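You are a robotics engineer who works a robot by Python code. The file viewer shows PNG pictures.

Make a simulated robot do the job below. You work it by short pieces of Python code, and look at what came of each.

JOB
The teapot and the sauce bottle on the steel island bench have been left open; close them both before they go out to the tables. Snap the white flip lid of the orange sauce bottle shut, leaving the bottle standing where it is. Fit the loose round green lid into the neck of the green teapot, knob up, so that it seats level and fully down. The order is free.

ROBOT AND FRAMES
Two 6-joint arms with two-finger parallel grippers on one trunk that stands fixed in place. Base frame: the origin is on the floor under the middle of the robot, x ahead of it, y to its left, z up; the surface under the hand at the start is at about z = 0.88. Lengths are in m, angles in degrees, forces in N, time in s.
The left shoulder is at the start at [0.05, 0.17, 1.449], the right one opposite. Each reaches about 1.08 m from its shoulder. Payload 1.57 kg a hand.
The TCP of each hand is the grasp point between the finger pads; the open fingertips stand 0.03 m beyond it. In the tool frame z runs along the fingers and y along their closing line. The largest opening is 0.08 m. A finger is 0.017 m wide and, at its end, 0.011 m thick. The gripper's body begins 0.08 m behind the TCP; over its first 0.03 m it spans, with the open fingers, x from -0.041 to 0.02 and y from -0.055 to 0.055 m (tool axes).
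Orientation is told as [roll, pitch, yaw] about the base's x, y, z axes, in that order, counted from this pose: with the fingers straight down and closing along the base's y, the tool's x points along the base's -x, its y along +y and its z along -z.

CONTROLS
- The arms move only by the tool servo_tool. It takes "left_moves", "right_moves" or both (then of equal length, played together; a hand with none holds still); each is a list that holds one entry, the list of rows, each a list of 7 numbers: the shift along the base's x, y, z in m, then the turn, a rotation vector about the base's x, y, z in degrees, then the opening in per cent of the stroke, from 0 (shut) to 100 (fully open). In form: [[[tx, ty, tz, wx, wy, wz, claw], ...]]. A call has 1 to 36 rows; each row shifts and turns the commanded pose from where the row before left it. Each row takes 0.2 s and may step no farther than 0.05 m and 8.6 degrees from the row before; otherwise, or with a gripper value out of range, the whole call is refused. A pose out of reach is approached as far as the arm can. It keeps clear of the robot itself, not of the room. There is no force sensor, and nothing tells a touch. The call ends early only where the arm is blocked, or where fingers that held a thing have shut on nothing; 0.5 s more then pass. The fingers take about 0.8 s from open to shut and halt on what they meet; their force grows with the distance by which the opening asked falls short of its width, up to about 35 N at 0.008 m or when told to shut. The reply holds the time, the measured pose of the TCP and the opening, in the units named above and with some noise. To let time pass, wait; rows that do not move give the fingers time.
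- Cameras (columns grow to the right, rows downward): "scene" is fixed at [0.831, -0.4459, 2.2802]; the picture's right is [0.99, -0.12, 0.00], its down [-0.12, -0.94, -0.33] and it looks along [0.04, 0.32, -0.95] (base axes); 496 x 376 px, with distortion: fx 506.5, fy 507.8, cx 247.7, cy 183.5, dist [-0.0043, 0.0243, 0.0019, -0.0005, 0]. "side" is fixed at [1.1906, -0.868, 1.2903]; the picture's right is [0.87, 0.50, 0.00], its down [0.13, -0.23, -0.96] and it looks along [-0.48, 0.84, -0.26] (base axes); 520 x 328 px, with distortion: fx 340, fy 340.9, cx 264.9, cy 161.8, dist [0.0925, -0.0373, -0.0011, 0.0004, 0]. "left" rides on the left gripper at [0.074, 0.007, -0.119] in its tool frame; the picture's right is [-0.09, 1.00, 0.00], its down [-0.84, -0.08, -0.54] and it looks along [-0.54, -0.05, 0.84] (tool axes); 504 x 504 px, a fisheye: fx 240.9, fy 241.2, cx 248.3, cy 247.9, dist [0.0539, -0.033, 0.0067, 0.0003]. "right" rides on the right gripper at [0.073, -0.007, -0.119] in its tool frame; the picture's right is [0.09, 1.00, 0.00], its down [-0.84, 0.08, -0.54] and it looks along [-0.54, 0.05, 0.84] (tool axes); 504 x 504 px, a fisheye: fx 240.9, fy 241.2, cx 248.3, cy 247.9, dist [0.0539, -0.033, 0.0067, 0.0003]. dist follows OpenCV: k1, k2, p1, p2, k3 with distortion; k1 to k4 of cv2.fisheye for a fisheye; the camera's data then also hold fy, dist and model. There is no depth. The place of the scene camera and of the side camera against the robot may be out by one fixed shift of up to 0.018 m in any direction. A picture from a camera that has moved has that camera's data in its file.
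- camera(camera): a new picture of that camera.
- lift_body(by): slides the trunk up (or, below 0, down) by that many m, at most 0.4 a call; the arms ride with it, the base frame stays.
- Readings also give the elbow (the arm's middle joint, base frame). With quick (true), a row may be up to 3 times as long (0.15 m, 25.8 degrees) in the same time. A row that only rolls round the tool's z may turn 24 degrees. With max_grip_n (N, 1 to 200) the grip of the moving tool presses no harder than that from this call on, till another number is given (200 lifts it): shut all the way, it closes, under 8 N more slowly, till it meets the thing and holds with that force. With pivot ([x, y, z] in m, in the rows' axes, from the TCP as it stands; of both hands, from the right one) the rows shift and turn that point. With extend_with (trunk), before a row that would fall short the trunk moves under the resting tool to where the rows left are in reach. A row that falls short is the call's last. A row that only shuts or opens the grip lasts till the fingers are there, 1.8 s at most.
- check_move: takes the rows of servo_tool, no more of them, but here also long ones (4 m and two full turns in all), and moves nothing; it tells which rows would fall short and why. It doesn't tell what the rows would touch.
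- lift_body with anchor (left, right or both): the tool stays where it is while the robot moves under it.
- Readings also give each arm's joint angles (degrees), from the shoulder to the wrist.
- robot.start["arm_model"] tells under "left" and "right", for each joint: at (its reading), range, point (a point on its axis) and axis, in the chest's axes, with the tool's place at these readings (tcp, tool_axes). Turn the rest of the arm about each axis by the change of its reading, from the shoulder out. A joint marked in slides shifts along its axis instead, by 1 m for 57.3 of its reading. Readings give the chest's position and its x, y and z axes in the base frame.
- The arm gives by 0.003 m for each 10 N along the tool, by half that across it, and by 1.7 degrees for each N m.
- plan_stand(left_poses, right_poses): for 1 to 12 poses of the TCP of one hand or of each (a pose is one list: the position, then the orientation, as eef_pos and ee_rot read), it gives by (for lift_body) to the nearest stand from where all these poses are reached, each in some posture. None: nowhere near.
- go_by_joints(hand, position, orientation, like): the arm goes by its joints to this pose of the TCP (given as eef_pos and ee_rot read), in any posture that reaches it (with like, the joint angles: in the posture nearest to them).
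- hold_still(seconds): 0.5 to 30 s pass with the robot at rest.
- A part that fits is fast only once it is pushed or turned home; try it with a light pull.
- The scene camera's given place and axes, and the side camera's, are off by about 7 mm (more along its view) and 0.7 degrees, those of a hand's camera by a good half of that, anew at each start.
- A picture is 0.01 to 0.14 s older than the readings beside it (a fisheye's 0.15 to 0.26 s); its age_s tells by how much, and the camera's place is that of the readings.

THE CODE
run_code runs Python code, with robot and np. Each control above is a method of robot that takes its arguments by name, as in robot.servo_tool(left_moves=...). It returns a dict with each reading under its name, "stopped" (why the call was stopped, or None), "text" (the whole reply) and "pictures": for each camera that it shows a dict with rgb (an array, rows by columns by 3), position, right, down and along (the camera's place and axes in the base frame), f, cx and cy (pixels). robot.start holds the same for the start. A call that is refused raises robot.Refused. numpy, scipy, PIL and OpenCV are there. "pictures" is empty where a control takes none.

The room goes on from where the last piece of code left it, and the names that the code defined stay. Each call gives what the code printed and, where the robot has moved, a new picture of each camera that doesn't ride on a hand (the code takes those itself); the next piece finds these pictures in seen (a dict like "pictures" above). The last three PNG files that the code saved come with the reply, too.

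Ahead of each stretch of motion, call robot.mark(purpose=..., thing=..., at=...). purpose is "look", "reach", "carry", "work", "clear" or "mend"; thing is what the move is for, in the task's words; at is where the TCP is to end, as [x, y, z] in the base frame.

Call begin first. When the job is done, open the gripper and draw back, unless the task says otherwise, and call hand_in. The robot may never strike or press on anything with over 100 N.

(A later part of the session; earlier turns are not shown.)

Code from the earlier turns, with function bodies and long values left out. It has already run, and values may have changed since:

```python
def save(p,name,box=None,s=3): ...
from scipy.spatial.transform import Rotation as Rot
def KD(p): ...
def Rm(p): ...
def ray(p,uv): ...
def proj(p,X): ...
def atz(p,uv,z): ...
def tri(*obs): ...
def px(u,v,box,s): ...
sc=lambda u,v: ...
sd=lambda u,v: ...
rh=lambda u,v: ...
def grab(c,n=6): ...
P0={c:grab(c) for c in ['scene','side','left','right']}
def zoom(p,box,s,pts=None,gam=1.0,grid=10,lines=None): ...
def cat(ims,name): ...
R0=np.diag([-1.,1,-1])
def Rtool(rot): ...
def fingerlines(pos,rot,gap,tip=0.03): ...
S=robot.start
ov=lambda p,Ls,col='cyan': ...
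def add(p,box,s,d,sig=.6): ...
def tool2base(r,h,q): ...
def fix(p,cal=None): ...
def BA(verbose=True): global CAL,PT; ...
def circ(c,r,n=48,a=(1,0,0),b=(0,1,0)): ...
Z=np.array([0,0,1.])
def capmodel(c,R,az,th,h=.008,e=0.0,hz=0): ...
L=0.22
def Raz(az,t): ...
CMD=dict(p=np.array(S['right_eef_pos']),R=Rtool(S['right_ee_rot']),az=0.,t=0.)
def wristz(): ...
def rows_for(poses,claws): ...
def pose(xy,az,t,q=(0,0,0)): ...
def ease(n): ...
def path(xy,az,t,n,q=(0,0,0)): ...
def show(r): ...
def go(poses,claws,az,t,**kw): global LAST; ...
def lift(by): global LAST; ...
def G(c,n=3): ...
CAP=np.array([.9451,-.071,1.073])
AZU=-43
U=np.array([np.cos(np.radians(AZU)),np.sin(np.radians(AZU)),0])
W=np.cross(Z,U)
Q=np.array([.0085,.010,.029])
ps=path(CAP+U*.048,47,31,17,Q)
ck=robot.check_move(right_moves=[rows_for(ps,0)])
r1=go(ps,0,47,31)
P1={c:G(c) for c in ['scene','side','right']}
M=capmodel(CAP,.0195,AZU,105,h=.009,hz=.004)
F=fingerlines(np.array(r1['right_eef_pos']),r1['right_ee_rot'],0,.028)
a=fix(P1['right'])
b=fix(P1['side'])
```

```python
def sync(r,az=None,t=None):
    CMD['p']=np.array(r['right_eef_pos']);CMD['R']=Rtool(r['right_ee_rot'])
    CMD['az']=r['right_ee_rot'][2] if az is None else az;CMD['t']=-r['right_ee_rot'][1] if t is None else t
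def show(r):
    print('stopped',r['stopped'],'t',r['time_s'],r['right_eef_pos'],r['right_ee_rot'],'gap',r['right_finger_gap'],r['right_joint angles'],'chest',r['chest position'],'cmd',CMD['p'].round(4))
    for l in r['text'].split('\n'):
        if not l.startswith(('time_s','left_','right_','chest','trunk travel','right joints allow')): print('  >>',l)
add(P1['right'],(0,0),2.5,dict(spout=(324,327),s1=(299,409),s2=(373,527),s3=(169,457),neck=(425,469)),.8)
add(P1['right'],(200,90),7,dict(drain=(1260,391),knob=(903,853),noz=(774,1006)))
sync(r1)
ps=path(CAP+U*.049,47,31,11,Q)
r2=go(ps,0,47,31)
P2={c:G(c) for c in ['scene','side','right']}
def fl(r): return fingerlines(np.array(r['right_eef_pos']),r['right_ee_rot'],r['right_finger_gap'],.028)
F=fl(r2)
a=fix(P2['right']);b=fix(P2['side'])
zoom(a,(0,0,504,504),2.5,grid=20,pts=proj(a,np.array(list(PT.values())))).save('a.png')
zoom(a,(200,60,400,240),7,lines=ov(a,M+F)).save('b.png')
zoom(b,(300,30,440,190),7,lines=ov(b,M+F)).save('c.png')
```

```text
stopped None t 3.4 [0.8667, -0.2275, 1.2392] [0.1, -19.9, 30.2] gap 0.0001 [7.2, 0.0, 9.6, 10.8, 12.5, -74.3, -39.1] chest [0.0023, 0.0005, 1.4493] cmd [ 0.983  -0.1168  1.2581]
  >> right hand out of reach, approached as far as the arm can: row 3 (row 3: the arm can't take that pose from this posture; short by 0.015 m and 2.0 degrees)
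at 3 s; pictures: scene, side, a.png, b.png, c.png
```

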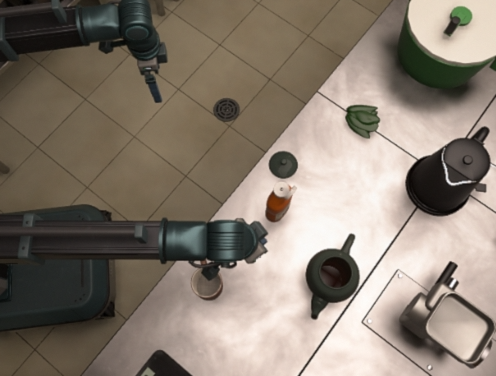

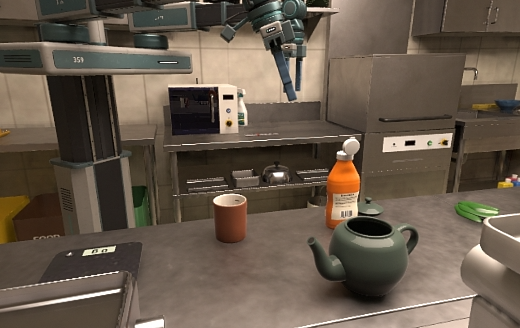

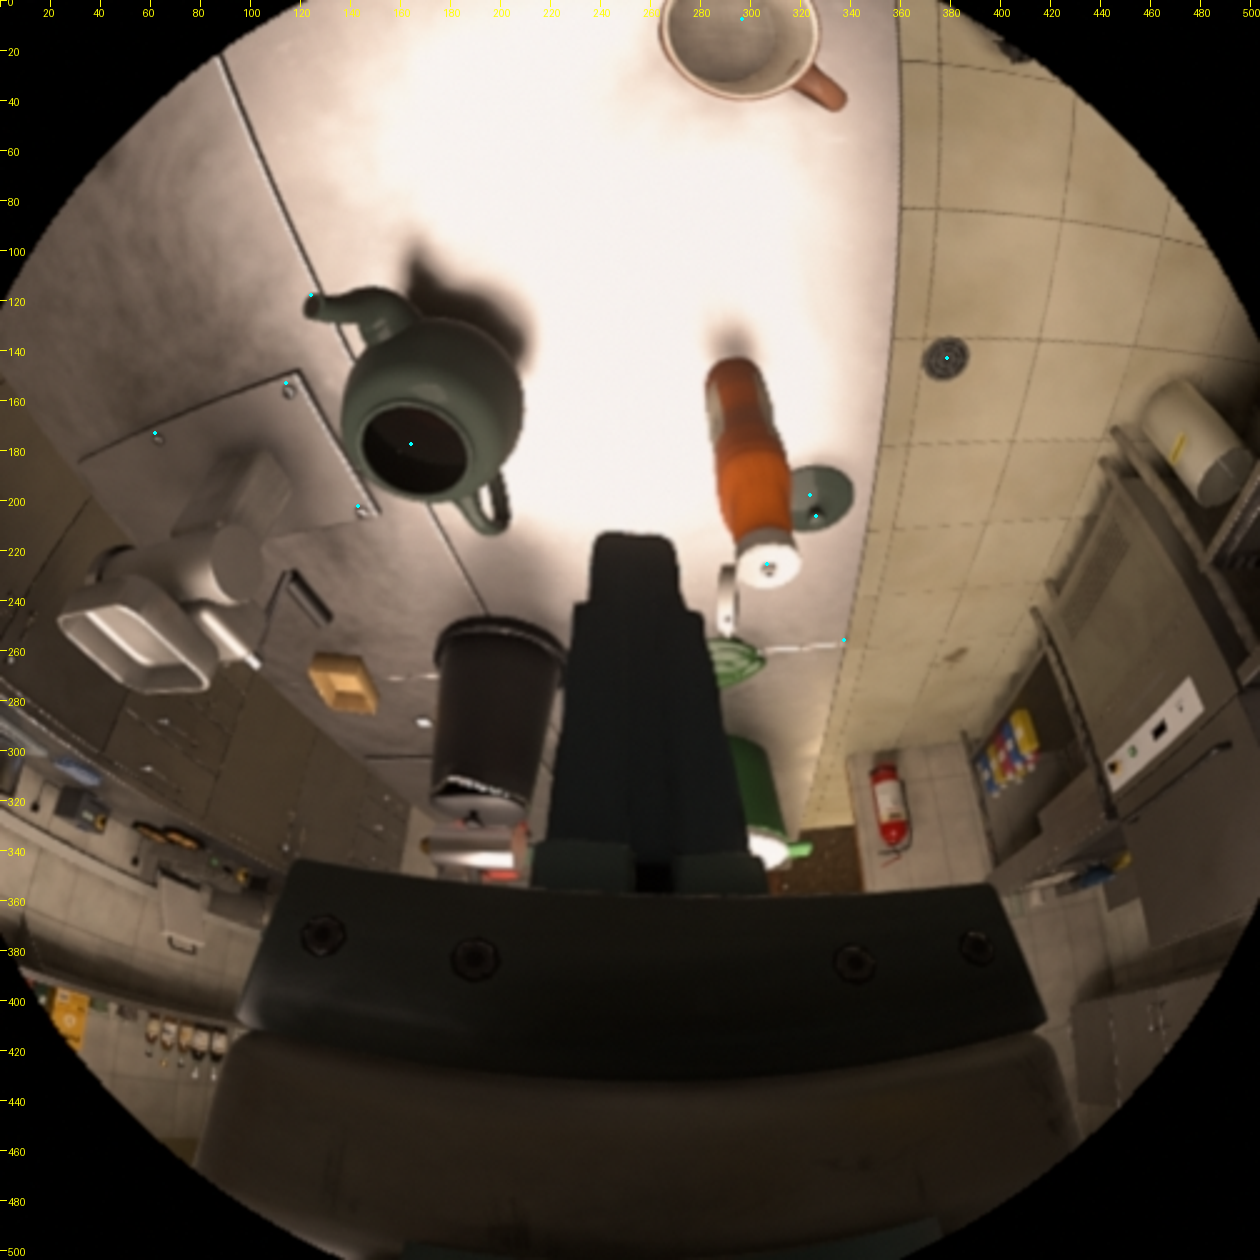

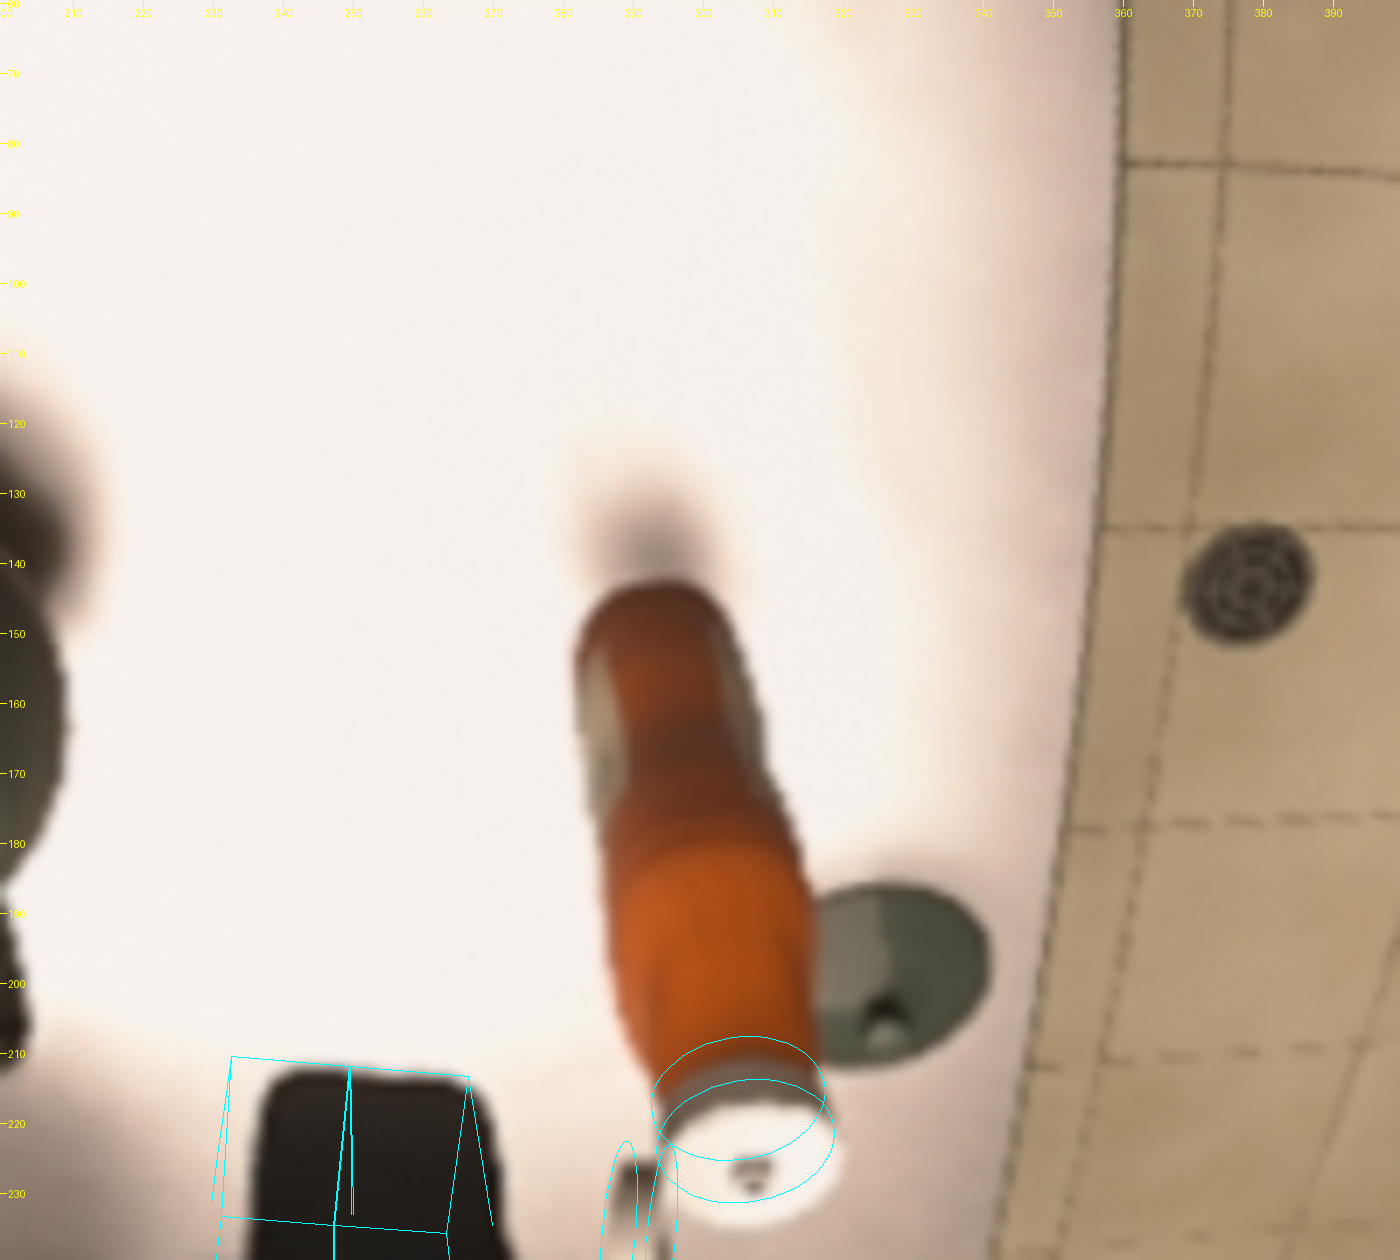

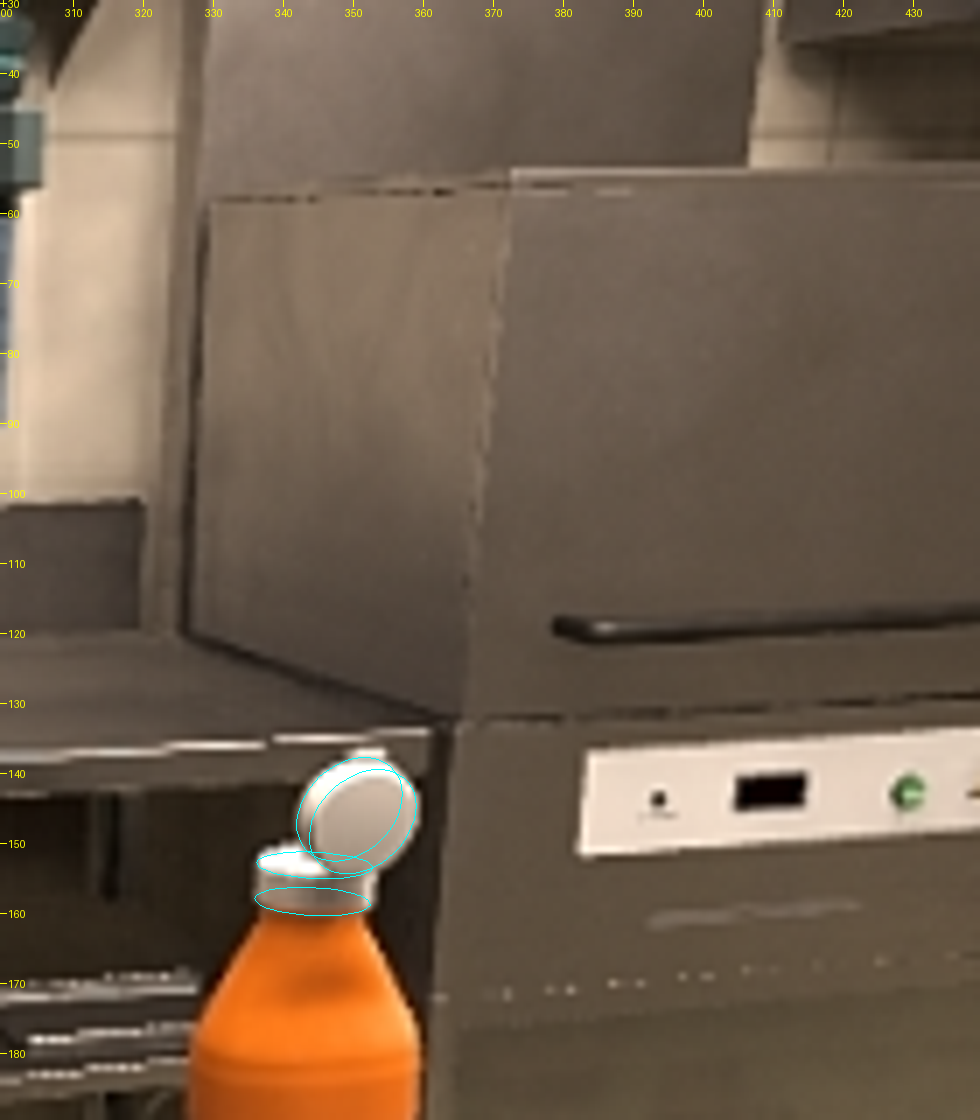

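```python
print(P2['right']['position'],P1['right']['position'])
# tool pose out of the hand camera's place
Rc=Rtool(S['right_ee_rot']).T@Rm(P0['right']).T; tc=Rtool(S['right_ee_rot']).T@(P0['right']['position']-np.array(S['right_eef_pos']))
def toolpose(p):
    R=Rm(p).T@Rc.T; return p['position']-R@tc,R
def eul(R): return Rot.from_matrix(R@R0).as_euler('xyz',degrees=True).round(2)
for p in (P1['right'],P2['right'],G('right',1)):
    x,R=toolpose(p);print(x.round(4),eul(R),'wrist z',(x[2]-L*R[2,2]).round(4))
for i in range(4): print(i+1,ps[i][0].round(4),eul(ps[i][1]))
for dz in [-.012,-.008,-.006,-.004,-.003,-.002,-.001,0,.001,.002,.003,.004,.006,.008,.012]:
    ck=robot.check_move(right_moves=[[[0,0,dz,0,0,0,0]]]);print(dz,ck['text'][:170])
print(ck.keys())
```

```text
[ 0.777  -0.2864  1.3262] [ 0.769  -0.2953  1.3273]
[ 0.8569 -0.237   1.2391] [ -0.07 -19.01  28.61] wrist z 1.4471
[ 0.8646 -0.2255  1.2395] [ -0.12 -19.84  30.  ] wrist z 1.4464
[ 0.8646 -0.2255  1.2395] [ -0.12 -19.84  30.  ] wrist z 1.4464
1 [ 0.8609 -0.2348  1.239 ] [ -0.   -19.24  29.17]
2 [ 0.8683 -0.2276  1.2399] [  0.   -19.95  30.24]
3 [ 0.8798 -0.2163  1.2414] [ -0.   -21.07  31.94]
4 [ 0.8946 -0.2018  1.2435] [  0.   -22.51  34.12]
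-0.012 right hand would fall short: row 1 (row 1: the arm can't take that pose from this posture; short by 0.012 m and 0.0 degrees; no clear posture reaches the last pose from h
-0.008 right hand would fall short: row 1 (row 1: the arm can't take that pose from this posture; short by 0.008 m and 0.0 degrees; no clear posture reaches the last pose from h
-0.006 right hand would fall short: row 1 (row 1: the arm can't take that pose from this posture; short by 0.006 m and 0.0 degrees; no clear posture reaches the last pose from h
-0.004 right hand would fall short: row 1 (row 1: the arm can't take that pose from this posture; short by 0.004 m and 0.0 degrees; no clear posture reaches the last pose from h
-0.003 every row is in reach
-0.002 every row is in reach
-0.001 every row is in reach
0 every row is in reach
0.001 every row is in reach
0.002 every row is in reach
0.003 every row is in reach
0.004 right hand would fall short: row 1 (row 1: the arm can't take that pose from this posture; short by 0.004 m and 0.0 degrees; no clear posture reaches the last pose from h
0.006 right hand would fall short: row 1 (row 1: the arm can't take that pose from this posture; short by 0.006 m and 0.0 degrees; no clear posture reaches the last pose from h
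0.008 right hand would fall short: row 1 (row 1: the arm can't take that pose from this posture; short by 0.008 m and 0.0 degrees; no clear posture reaches the last pose from h
0.012 right hand would fall short: row 1 (row 1: the arm can't take that pose from this posture; short by 0.012 m and 0.0 degrees; no clear posture reaches the last pose from h
dict_keys(['stopped', 'text', 'right hand would fall short', 'pictures'])
at 3 s; pictures: scene, side
```

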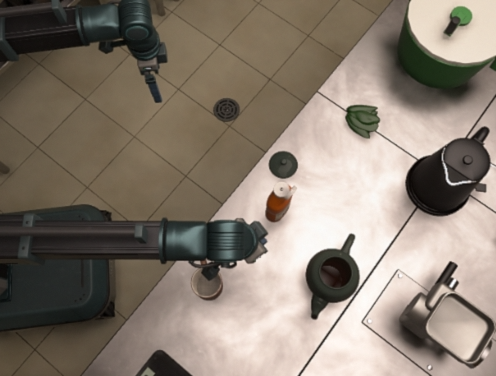

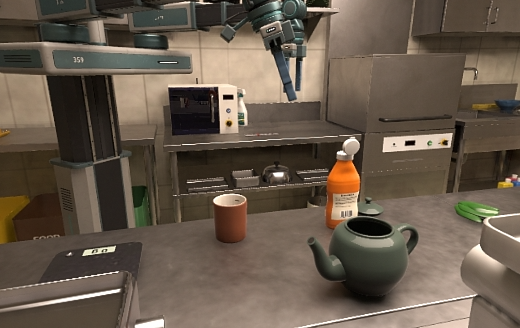

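```python
def okrows(rows):
    return 'every row' in robot.check_move(right_moves=[rows])['text']
def window(poses,claw=0):
    base=rows_for(poses,claw)
    if not okrows(base): return robot.check_move(right_moves=[base])['text']
    out=[]
    for sg in(-1,1):
        lo,hi=0,.008
        for i in range(6):
            m=(lo+hi)/2;rr=[list(x) for x in base];rr[-1][2]+=sg*m
            if okrows(rr): lo=m
            else: hi=m
        out.append(round(sg*lo,5))
    return out
x,R=toolpose(G('right',1));CMD.update(p=x,R=R,az=30.,t=19.84)
ps=path(CAP+U*.049,47,31,11,Q)
for k in (1,4,7,11): print(k,window(ps[:k]))
print('back',window(path([.6586,-.429],0,0,10)))
```

```text
1 [-0.00262, 0.00262]
4 [-0.00187, 0.00338]
7 [-0.001, 0.00438]
11 [-0.00163, 0.004]
back [-0.00163, 0.00325]
at 3 s; pictures: scene, side
```

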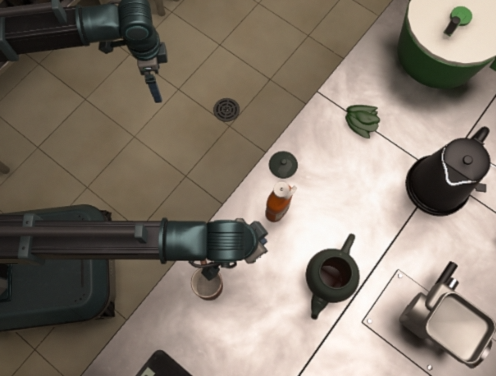

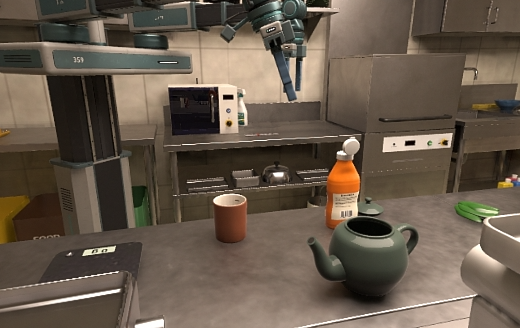

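```python
import time
t0=time.time()
def center(pr,claw=0,it=7):
    base=rows_for([pr],claw)
    return base
for k in range(1,12): 
    w=window(ps[:k]);print(k,ps[k-1][0].round(3),w,round(np.mean(w)*1000,2))
pb=path([.6586,-.429],0,0,12)
for k in range(1,13): 
    w=window(pb[:k]);print('b',k,pb[k-1][0].round(3),w,round(np.mean(w)*1000,2) if not isinstance(w,str) else '')
print(time.time()-t0)
```

```text
1 [ 0.867 -0.223  1.24 ] [-0.00262, 0.00262] 0.0
2 [ 0.874 -0.217  1.241] [-0.00262, 0.00275] 0.06
3 [ 0.885 -0.207  1.242] [-0.00187, 0.00338] 0.76
4 [ 0.899 -0.194  1.244] [-0.00187, 0.00338] 0.76
5 [ 0.915 -0.179  1.246] [-0.00088, 0.0045] 1.81
6 [ 0.932 -0.163  1.249] [-0.00088, 0.0045] 1.81
7 [ 0.948 -0.148  1.252] [-0.001, 0.00438] 1.69
8 [ 0.962 -0.135  1.254] [-0.00163, 0.00387] 1.12
9 [ 0.974 -0.125  1.256] [-0.00113, 0.00438] 1.63
10 [ 0.981 -0.119  1.257] [-0.00163, 0.00413] 1.25
11 [ 0.983 -0.117  1.258] [-0.00163, 0.004] 1.18
b 1 [ 0.861 -0.229  1.239] [-0.00262, 0.0025] -0.06
b 2 [ 0.851 -0.239  1.238] [-0.00262, 0.0025] -0.06
b 3 [ 0.834 -0.255  1.236] [-0.00187, 0.00325] 0.69
b 4 [ 0.813 -0.276  1.234] [-0.00187, 0.00313] 0.63
b 5 [ 0.788 -0.301  1.232] [-0.0005, 0.0045] 2.0
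b 6 [ 0.762 -0.327  1.23 ] [-0.00063, 0.00438] 1.88
b 7 [ 0.735 -0.354  1.228] [-0.00075, 0.00413] 1.69
b 8 [ 0.71  -0.378  1.227] [-0.00163, 0.00338] 0.88
b 9 [ 0.689 -0.399  1.227] [-0.001, 0.00387] 1.44
b 10 [ 0.672 -0.415  1.226] [-0.0015, 0.00338] 0.94
b 11 [ 0.662 -0.426  1.226] [-0.0015, 0.00338] 0.94
b 12 [ 0.659 -0.429  1.226] [-0.00175, 0.00313] 0.69
71.4733214378357
at 3 s; pictures: scene, side
```

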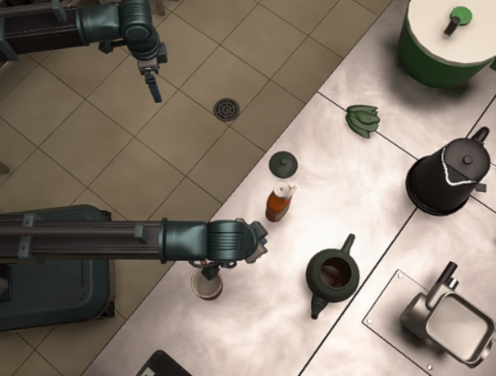

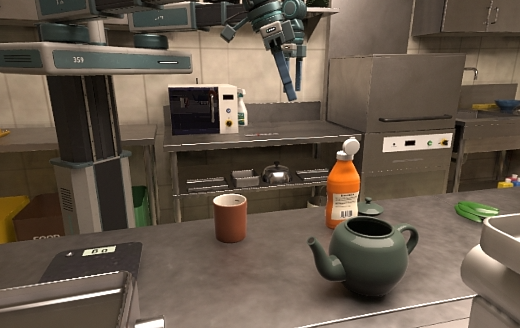

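```python
def upper(base,it=6):
    lo,hi=0,.0064
    for i in range(it):
        m=(lo+hi)/2;rr=[list(x) for x in base];rr[-1][2]+=m
        if okrows(rr): lo=m
        else: hi=m
    return (lo+hi)/2
for nm,row in [('zero',[0,0,0,0,0,0,0]),('x2',[.002,0,0,0,0,0,0]),('x10',[.01,0,0,0,0,0,0]),('y-20',[0,-.02,0,0,0,0,0])]:
    print(nm,[round(upper([row]*k)*1000-2.65,1) for k in range(1,11)])
```

```text
zero [0.4, 0.6, 0.9, 0.7, 1.1, 0.8, 0.7, 0.5, 1.0, 0.6]
x2 [0.2, 0.4, 0.7, 1.0, 1.5, 1.5, 1.4, 1.2, 1.5, 1.3]
x10 [-0.1, 0.0, 0.6, 0.7, 1.4, 1.4, 1.3, 0.9, 1.3, 1.0]
y-20 [-0.2, -0.2, 0.7, 0.7, 1.7, 1.6, 1.5, 1.0, 1.5, 1.1]
at 3 s; pictures: scene, side
```

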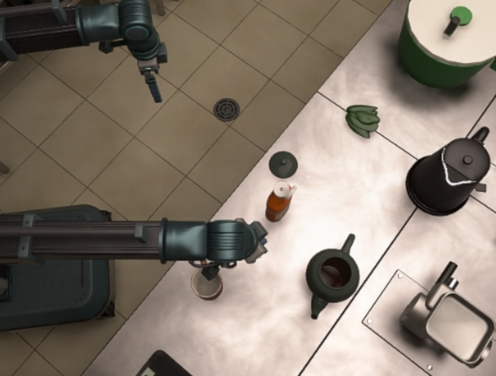

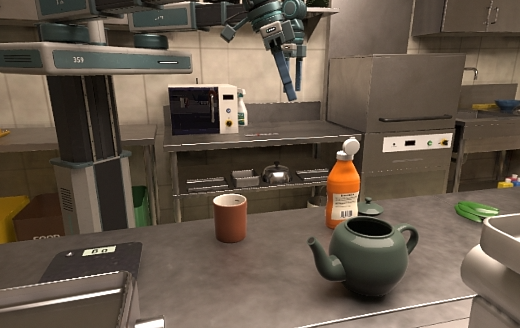

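```python
def centered(rows):
    rows=[list(r) for r in rows];offs=[];cum=0
    for k in range(len(rows)):
        def ok(m):
            rr=[list(x) for x in rows[:k+1]];rr[-1][2]+=m;return okrows(rr)
        st=next((m for m in(0,.003,-.003) if ok(m)),None)
        if st is None: raise RuntimeError('row %d: '%(k+1)+robot.check_move(right_moves=[rows[:k+1]])['text'])
        lo,hi=st,st+.0056
        for i in range(4):
            m=(lo+hi)/2
            if ok(m): lo=m
            else: hi=m
        c=(lo+hi)/2-.00265
        if not ok(c): c=st
        rows[k][2]+=c;cum+=c;offs.append(round(cum*1000,1))
    print('z offsets',offs);return rows
def go(poses,claws,az,t,**kw):
    global LAST
    rows=centered(rows_for(poses,claws))
    LAST=robot.servo_tool(right_moves=[rows],**kw)
    CMD.update(p=poses[-1][0].copy(),R=poses[-1][1],az=az,t=t);show(LAST);return LAST
def now(p=None):
    x,R=toolpose(p or G('right',1));print('now',x.round(4),eul(R));return x,R
def flp(p,gap):
    x,R=toolpose(p);return fingerlines(x,eul(R),gap,.028)
r3=go(ps,0,47,31)
P3={c:G(c) for c in ['scene','side','right']}
now(P3['right']);F=flp(P3['right'],0)
a=fix(P3['right']);b=fix(P3['side'])
zoom(a,(0,0,504,504),2.5,grid=20,pts=proj(a,np.array(list(PT.values())))).save('a.png')
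zoom(a,(200,60,400,240),7,lines=ov(a,M+F)).save('b.png')
zoom(b,(300,30,440,190),7,lines=ov(b,M+F)).save('c.png')
```

```text
z offsets [-0.0, -0.1, 0.6, 0.6, 2.0, 1.9, 1.9, 1.5, 1.9, 1.5, 1.5]
stopped None t 6.0 [0.9859, -0.1167, 1.2595] [0.0, -31.1, 47.2] gap 0.0001 [2.0, 0.0, 12.5, 13.6, 24.5, -70.2, -53.6] chest [0.0022, -0.0003, 1.4478] cmd [ 0.983  -0.1168  1.2578]
now [ 0.9832 -0.1182  1.2579] [ -0.17 -31.1   46.98]
at 6 s; pictures: scene, side, a.png, b.png, c.png
```

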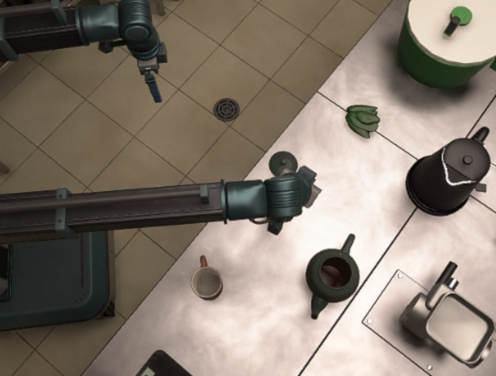

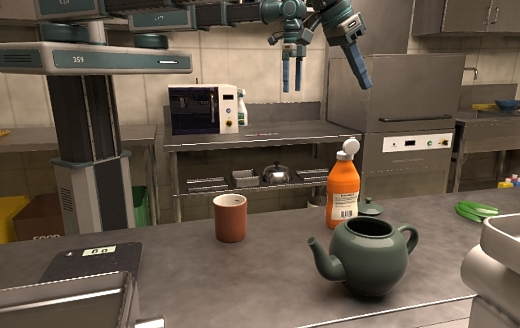

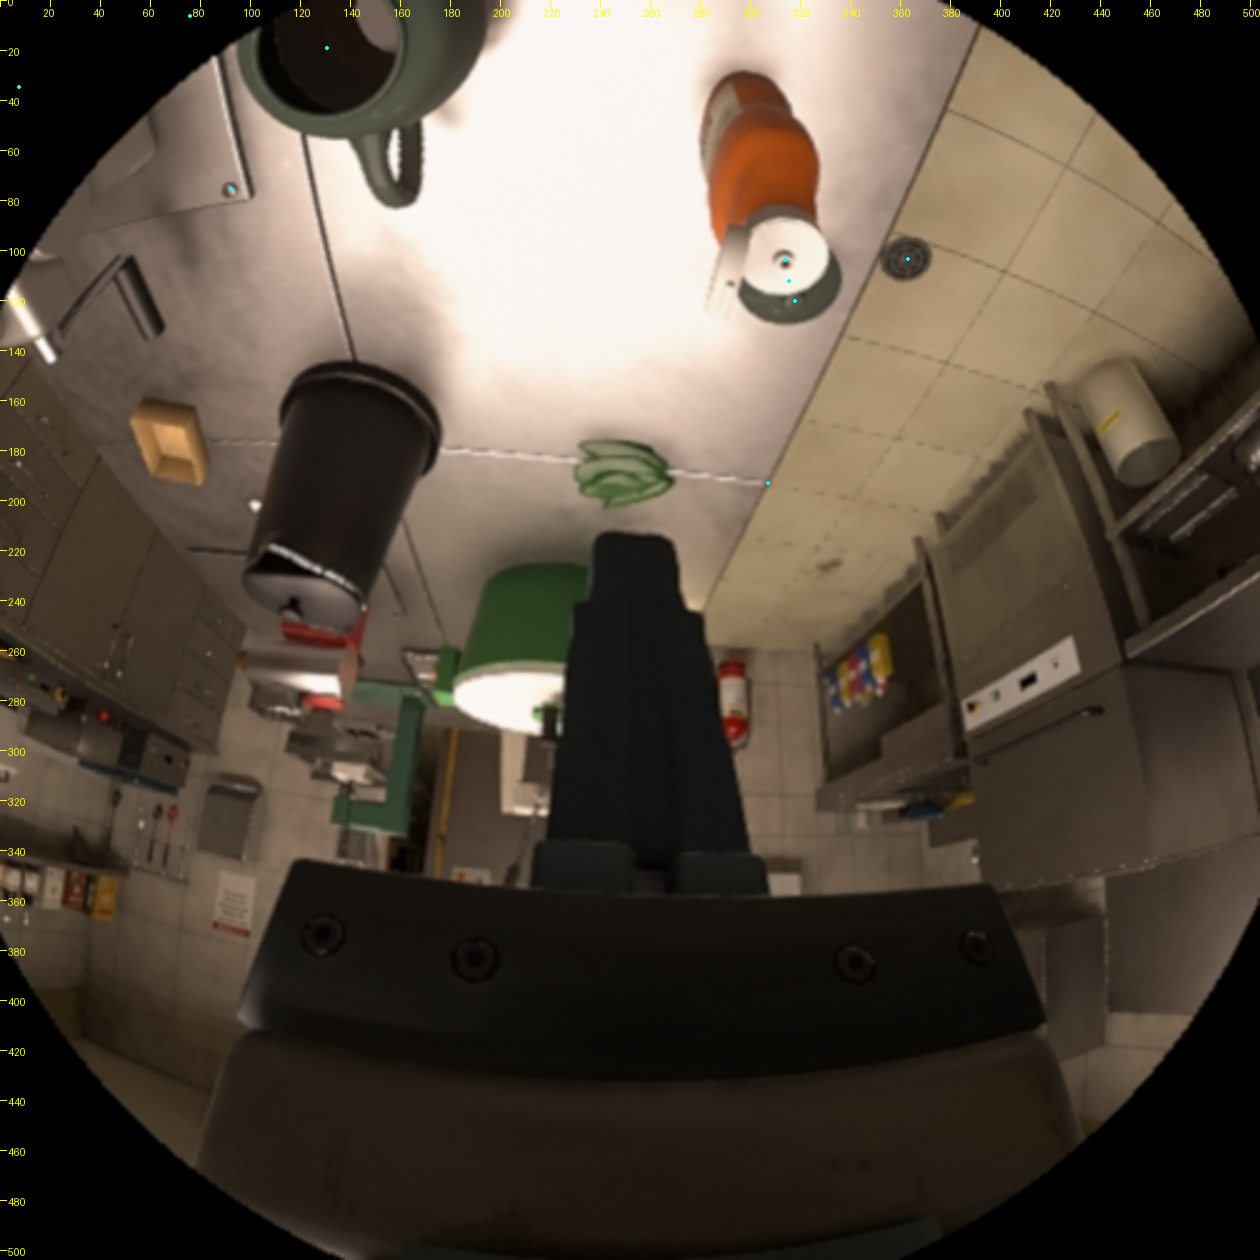

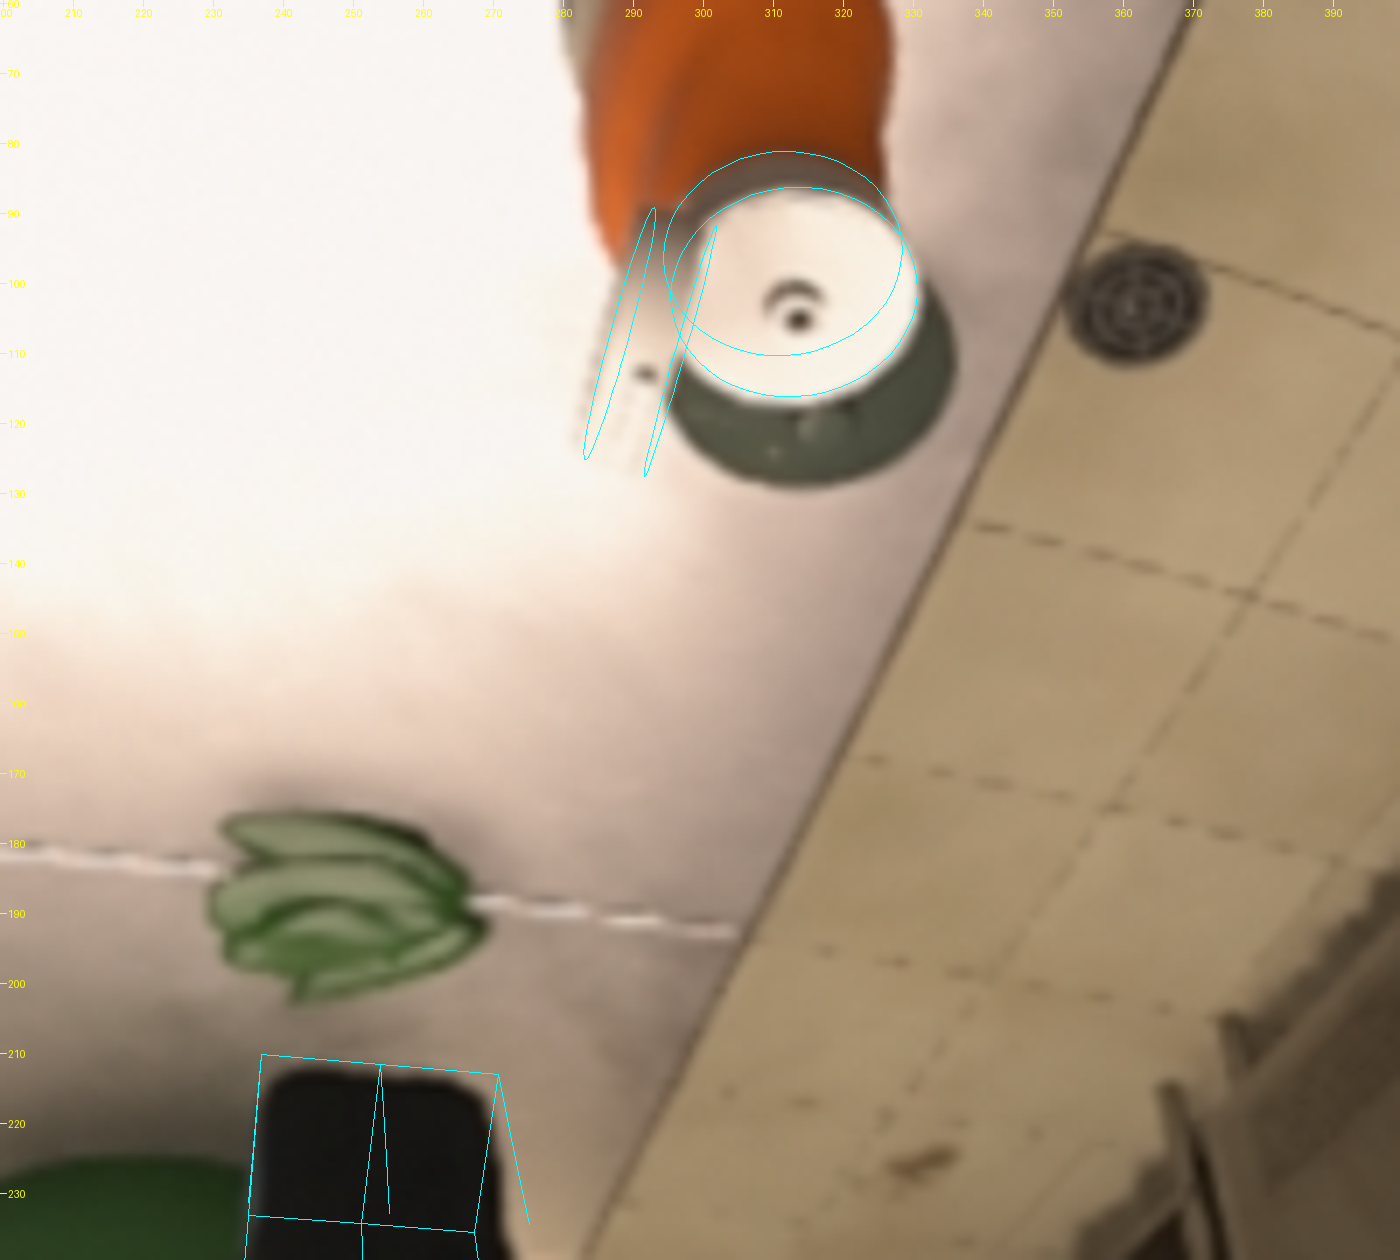

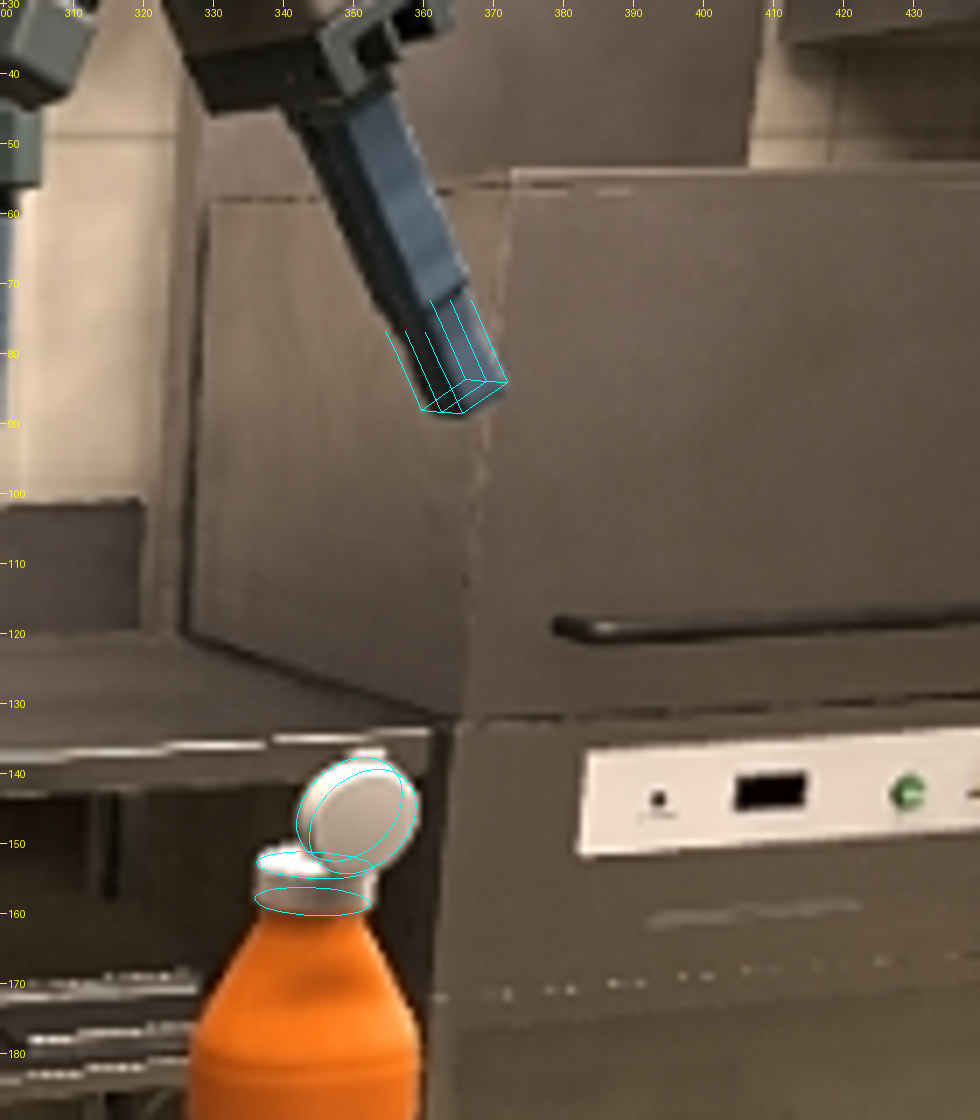

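```python
r4=lift(-0.122)
P4={c:G(c) for c in ['side','right','left']}
x,R=now(P4['right']);F=flp(P4['right'],0);q=x+R@Q;print('Q',q,(q-CAP)@U,(q-CAP)@W)
a=fix(P4['right']);b=fix(P4['side'])
zoom(fix(P4['left']),(0,0,504,504),2,grid=20).save('a.png')
zoom(a,(200,90,400,270),7,lines=ov(a,M+F)).save('b.png')
zoom(b,(300,80,420,240),7,lines=ov(b,M+F)).save('c.png')
```

```text
stopped None t 7.7 [0.986, -0.1173, 1.136] [0.0, -31.1, 47.8] gap 0.0001 [2.1, 0.0, 12.7, 13.5, 24.8, -70.4, -54.1] chest [0.0033, -0.0001, 1.3256] cmd [ 0.983  -0.1168  1.1358]
now [ 0.9837 -0.1182  1.1341] [ -0.22 -31.14  47.56]
Q [ 0.98159404 -0.10578925  1.10483963] 0.05041626590833442 -0.0005543708236835262
at 8 s; pictures: scene, side, a.png, b.png, c.png
```

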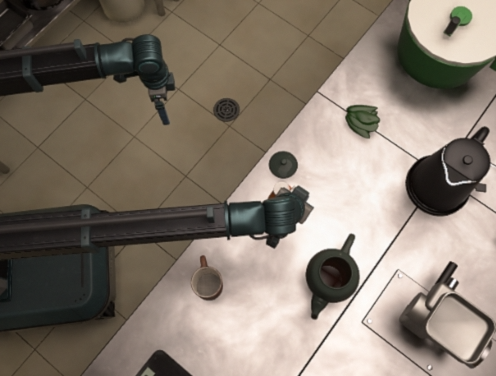

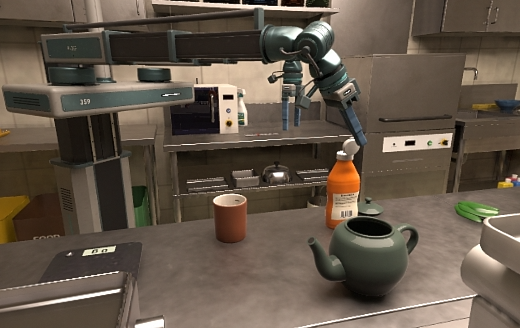

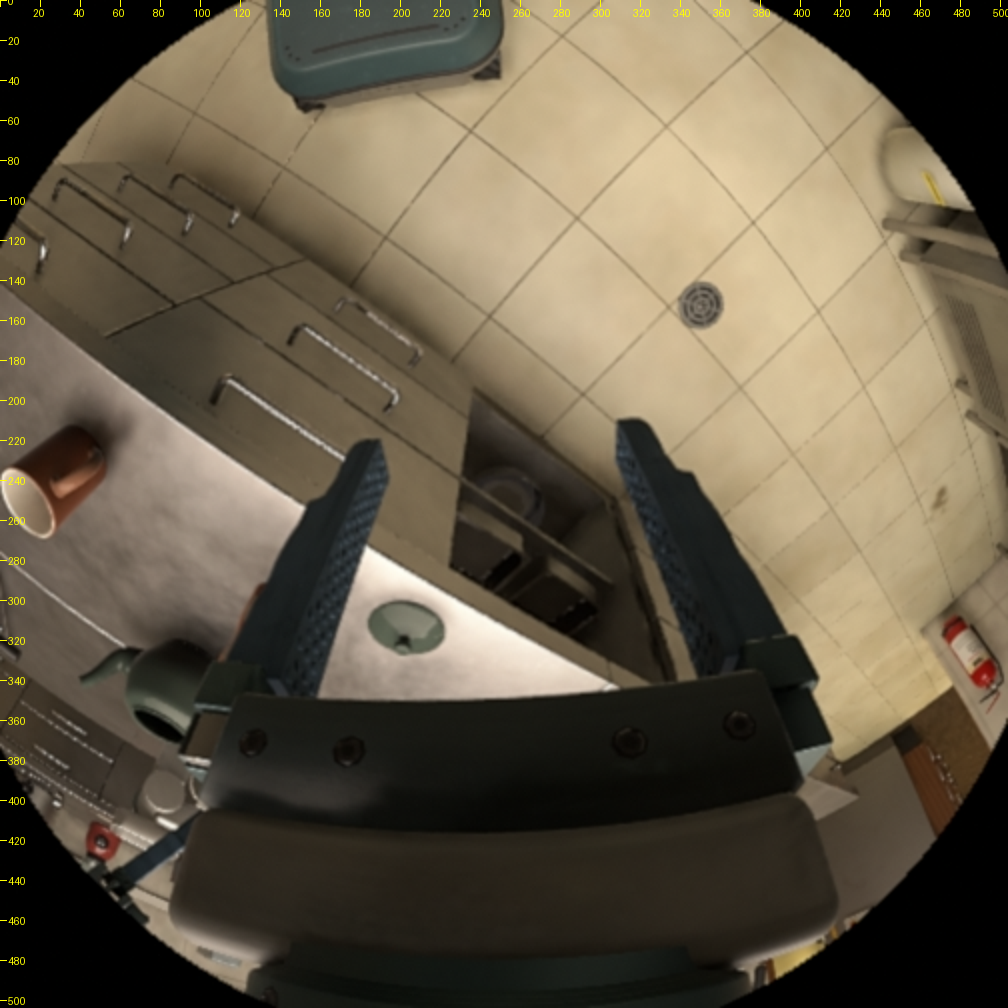

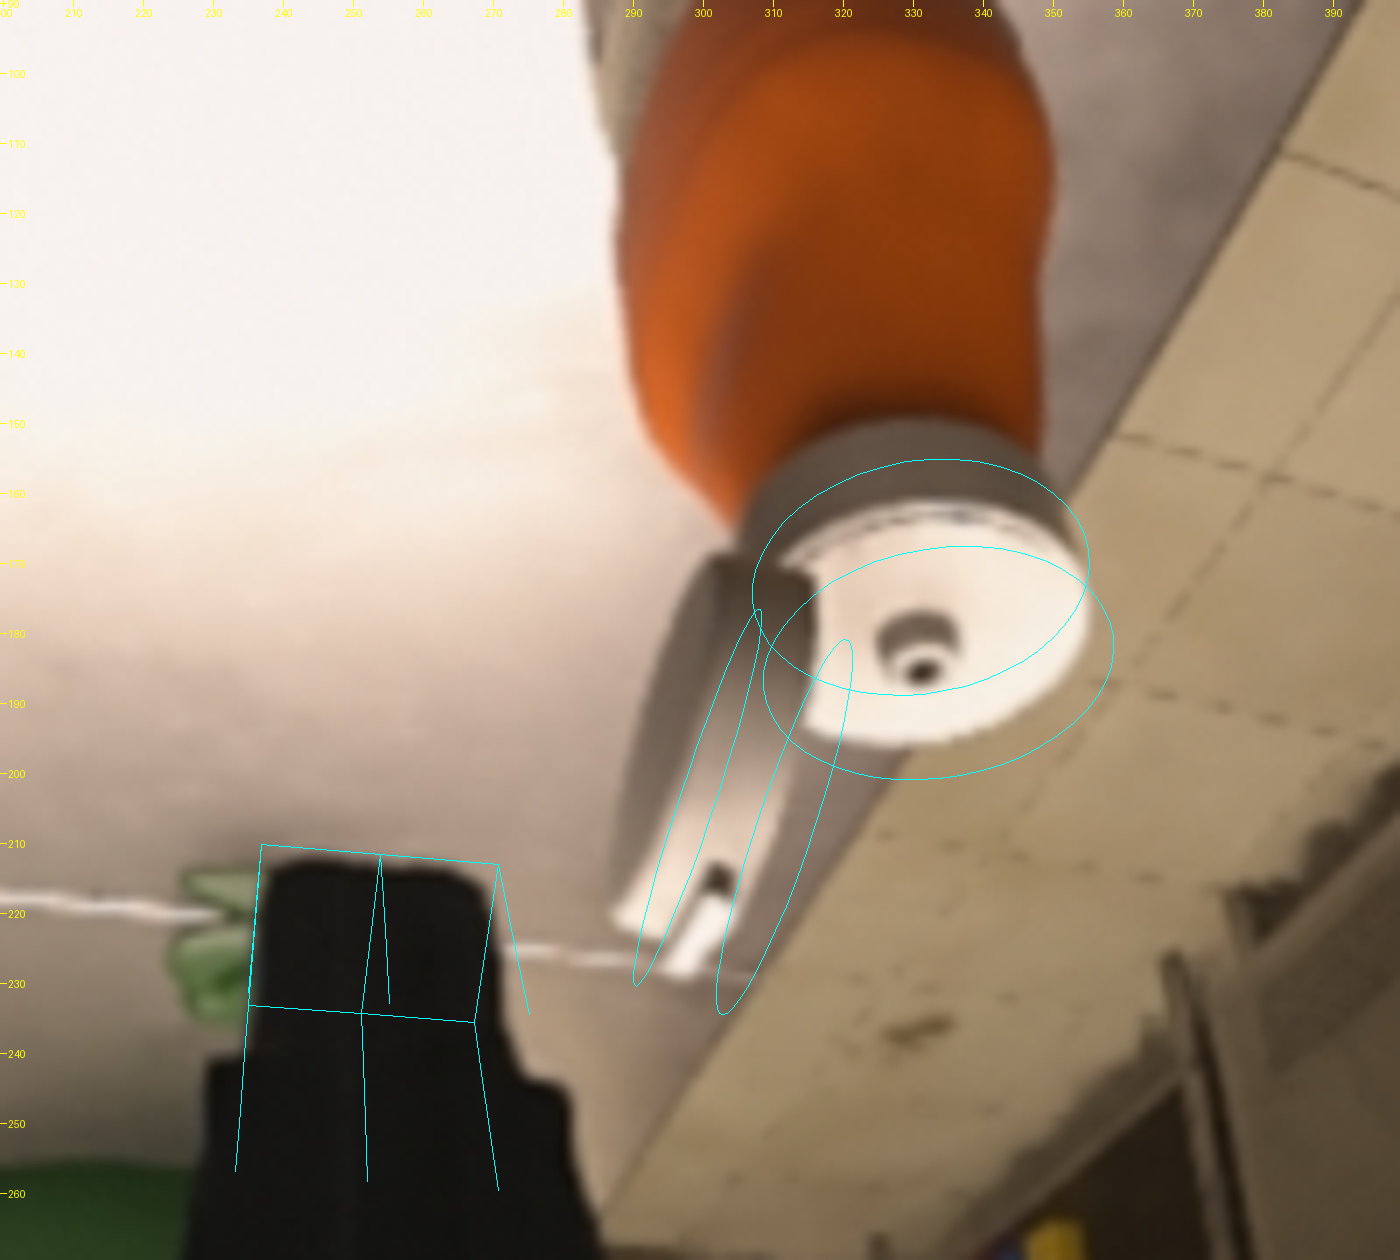

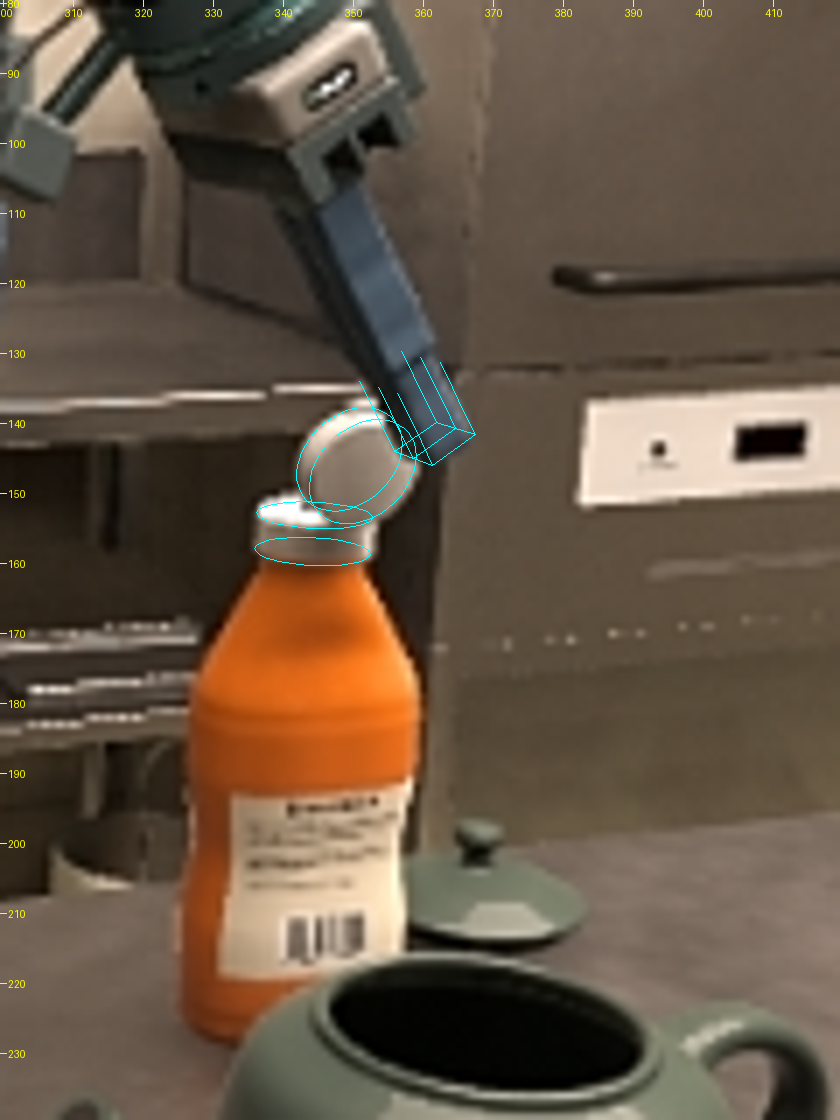

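```python
for i in range(3):
    p=G('right',1);now(p);print(p['age_s'],np.abs(p['rgb']-P4['right']['rgb']).mean())
def byread(p,r):
    R=Rtool(r['right_ee_rot']);q=dict(p);q['position']=np.array(r['right_eef_pos'])+R@tc;q['right'],q['down'],q['along']=(R@Rc).T;return q
P4['right']=G('right')
a=fix(P4['right']);a2=fix(byread(P4['right'],r4))
zoom(a,(200,90,400,270),7,lines=ov(a,M+F)+ov(a2,M,'red')).save('b.png')
print(r4['text']);print(P4['left']['position'],P4['left']['along'])
```

```text
now [ 0.9837 -0.1182  1.1341] [ -0.22 -31.14  47.56]
0.204 0.6917512632625068
now [ 0.9837 -0.1182  1.1341] [ -0.22 -31.14  47.56]
0.204 1.3605639014865205
now [ 0.9837 -0.1182  1.1341] [ -0.22 -31.14  47.56]
0.204 4.745331440189245
time_s: 7.7
left_eef_pos: [0.6757, 0.1895, 1.103]
left_ee_rot: [0.0, 0.0, 0.0]
left_finger_gap: 0.0803
left_joint angles: [1.8, 0.0, 6.0, 6.7, 0.0, -90.0, -1.8]
left_elbow: [0.5735, 0.186, 1.3285]
right_eef_pos: [0.986, -0.1173, 1.136]
right_ee_rot: [0.0, -31.1, 47.8]
right_finger_gap: 0.0001
right_joint angles: [2.1, 0.0, 12.7, 13.5, 24.8, -70.4, -54.1]
right_elbow: [0.8052, -0.1997, 1.3263]
trunk travel left (down, up): [-0.832, 0.138]
chest position: [0.0033, -0.0001, 1.3256]
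chest axes: [[1.0, 0.0, -0.0021], [0.0, 1.0, 0.0], [0.0021, 0.0, 1.0]]
[0.6012 0.1973 1.2214] [ 0.5376 -0.0484 -0.8418]
at 8 s; pictures: b.png
```

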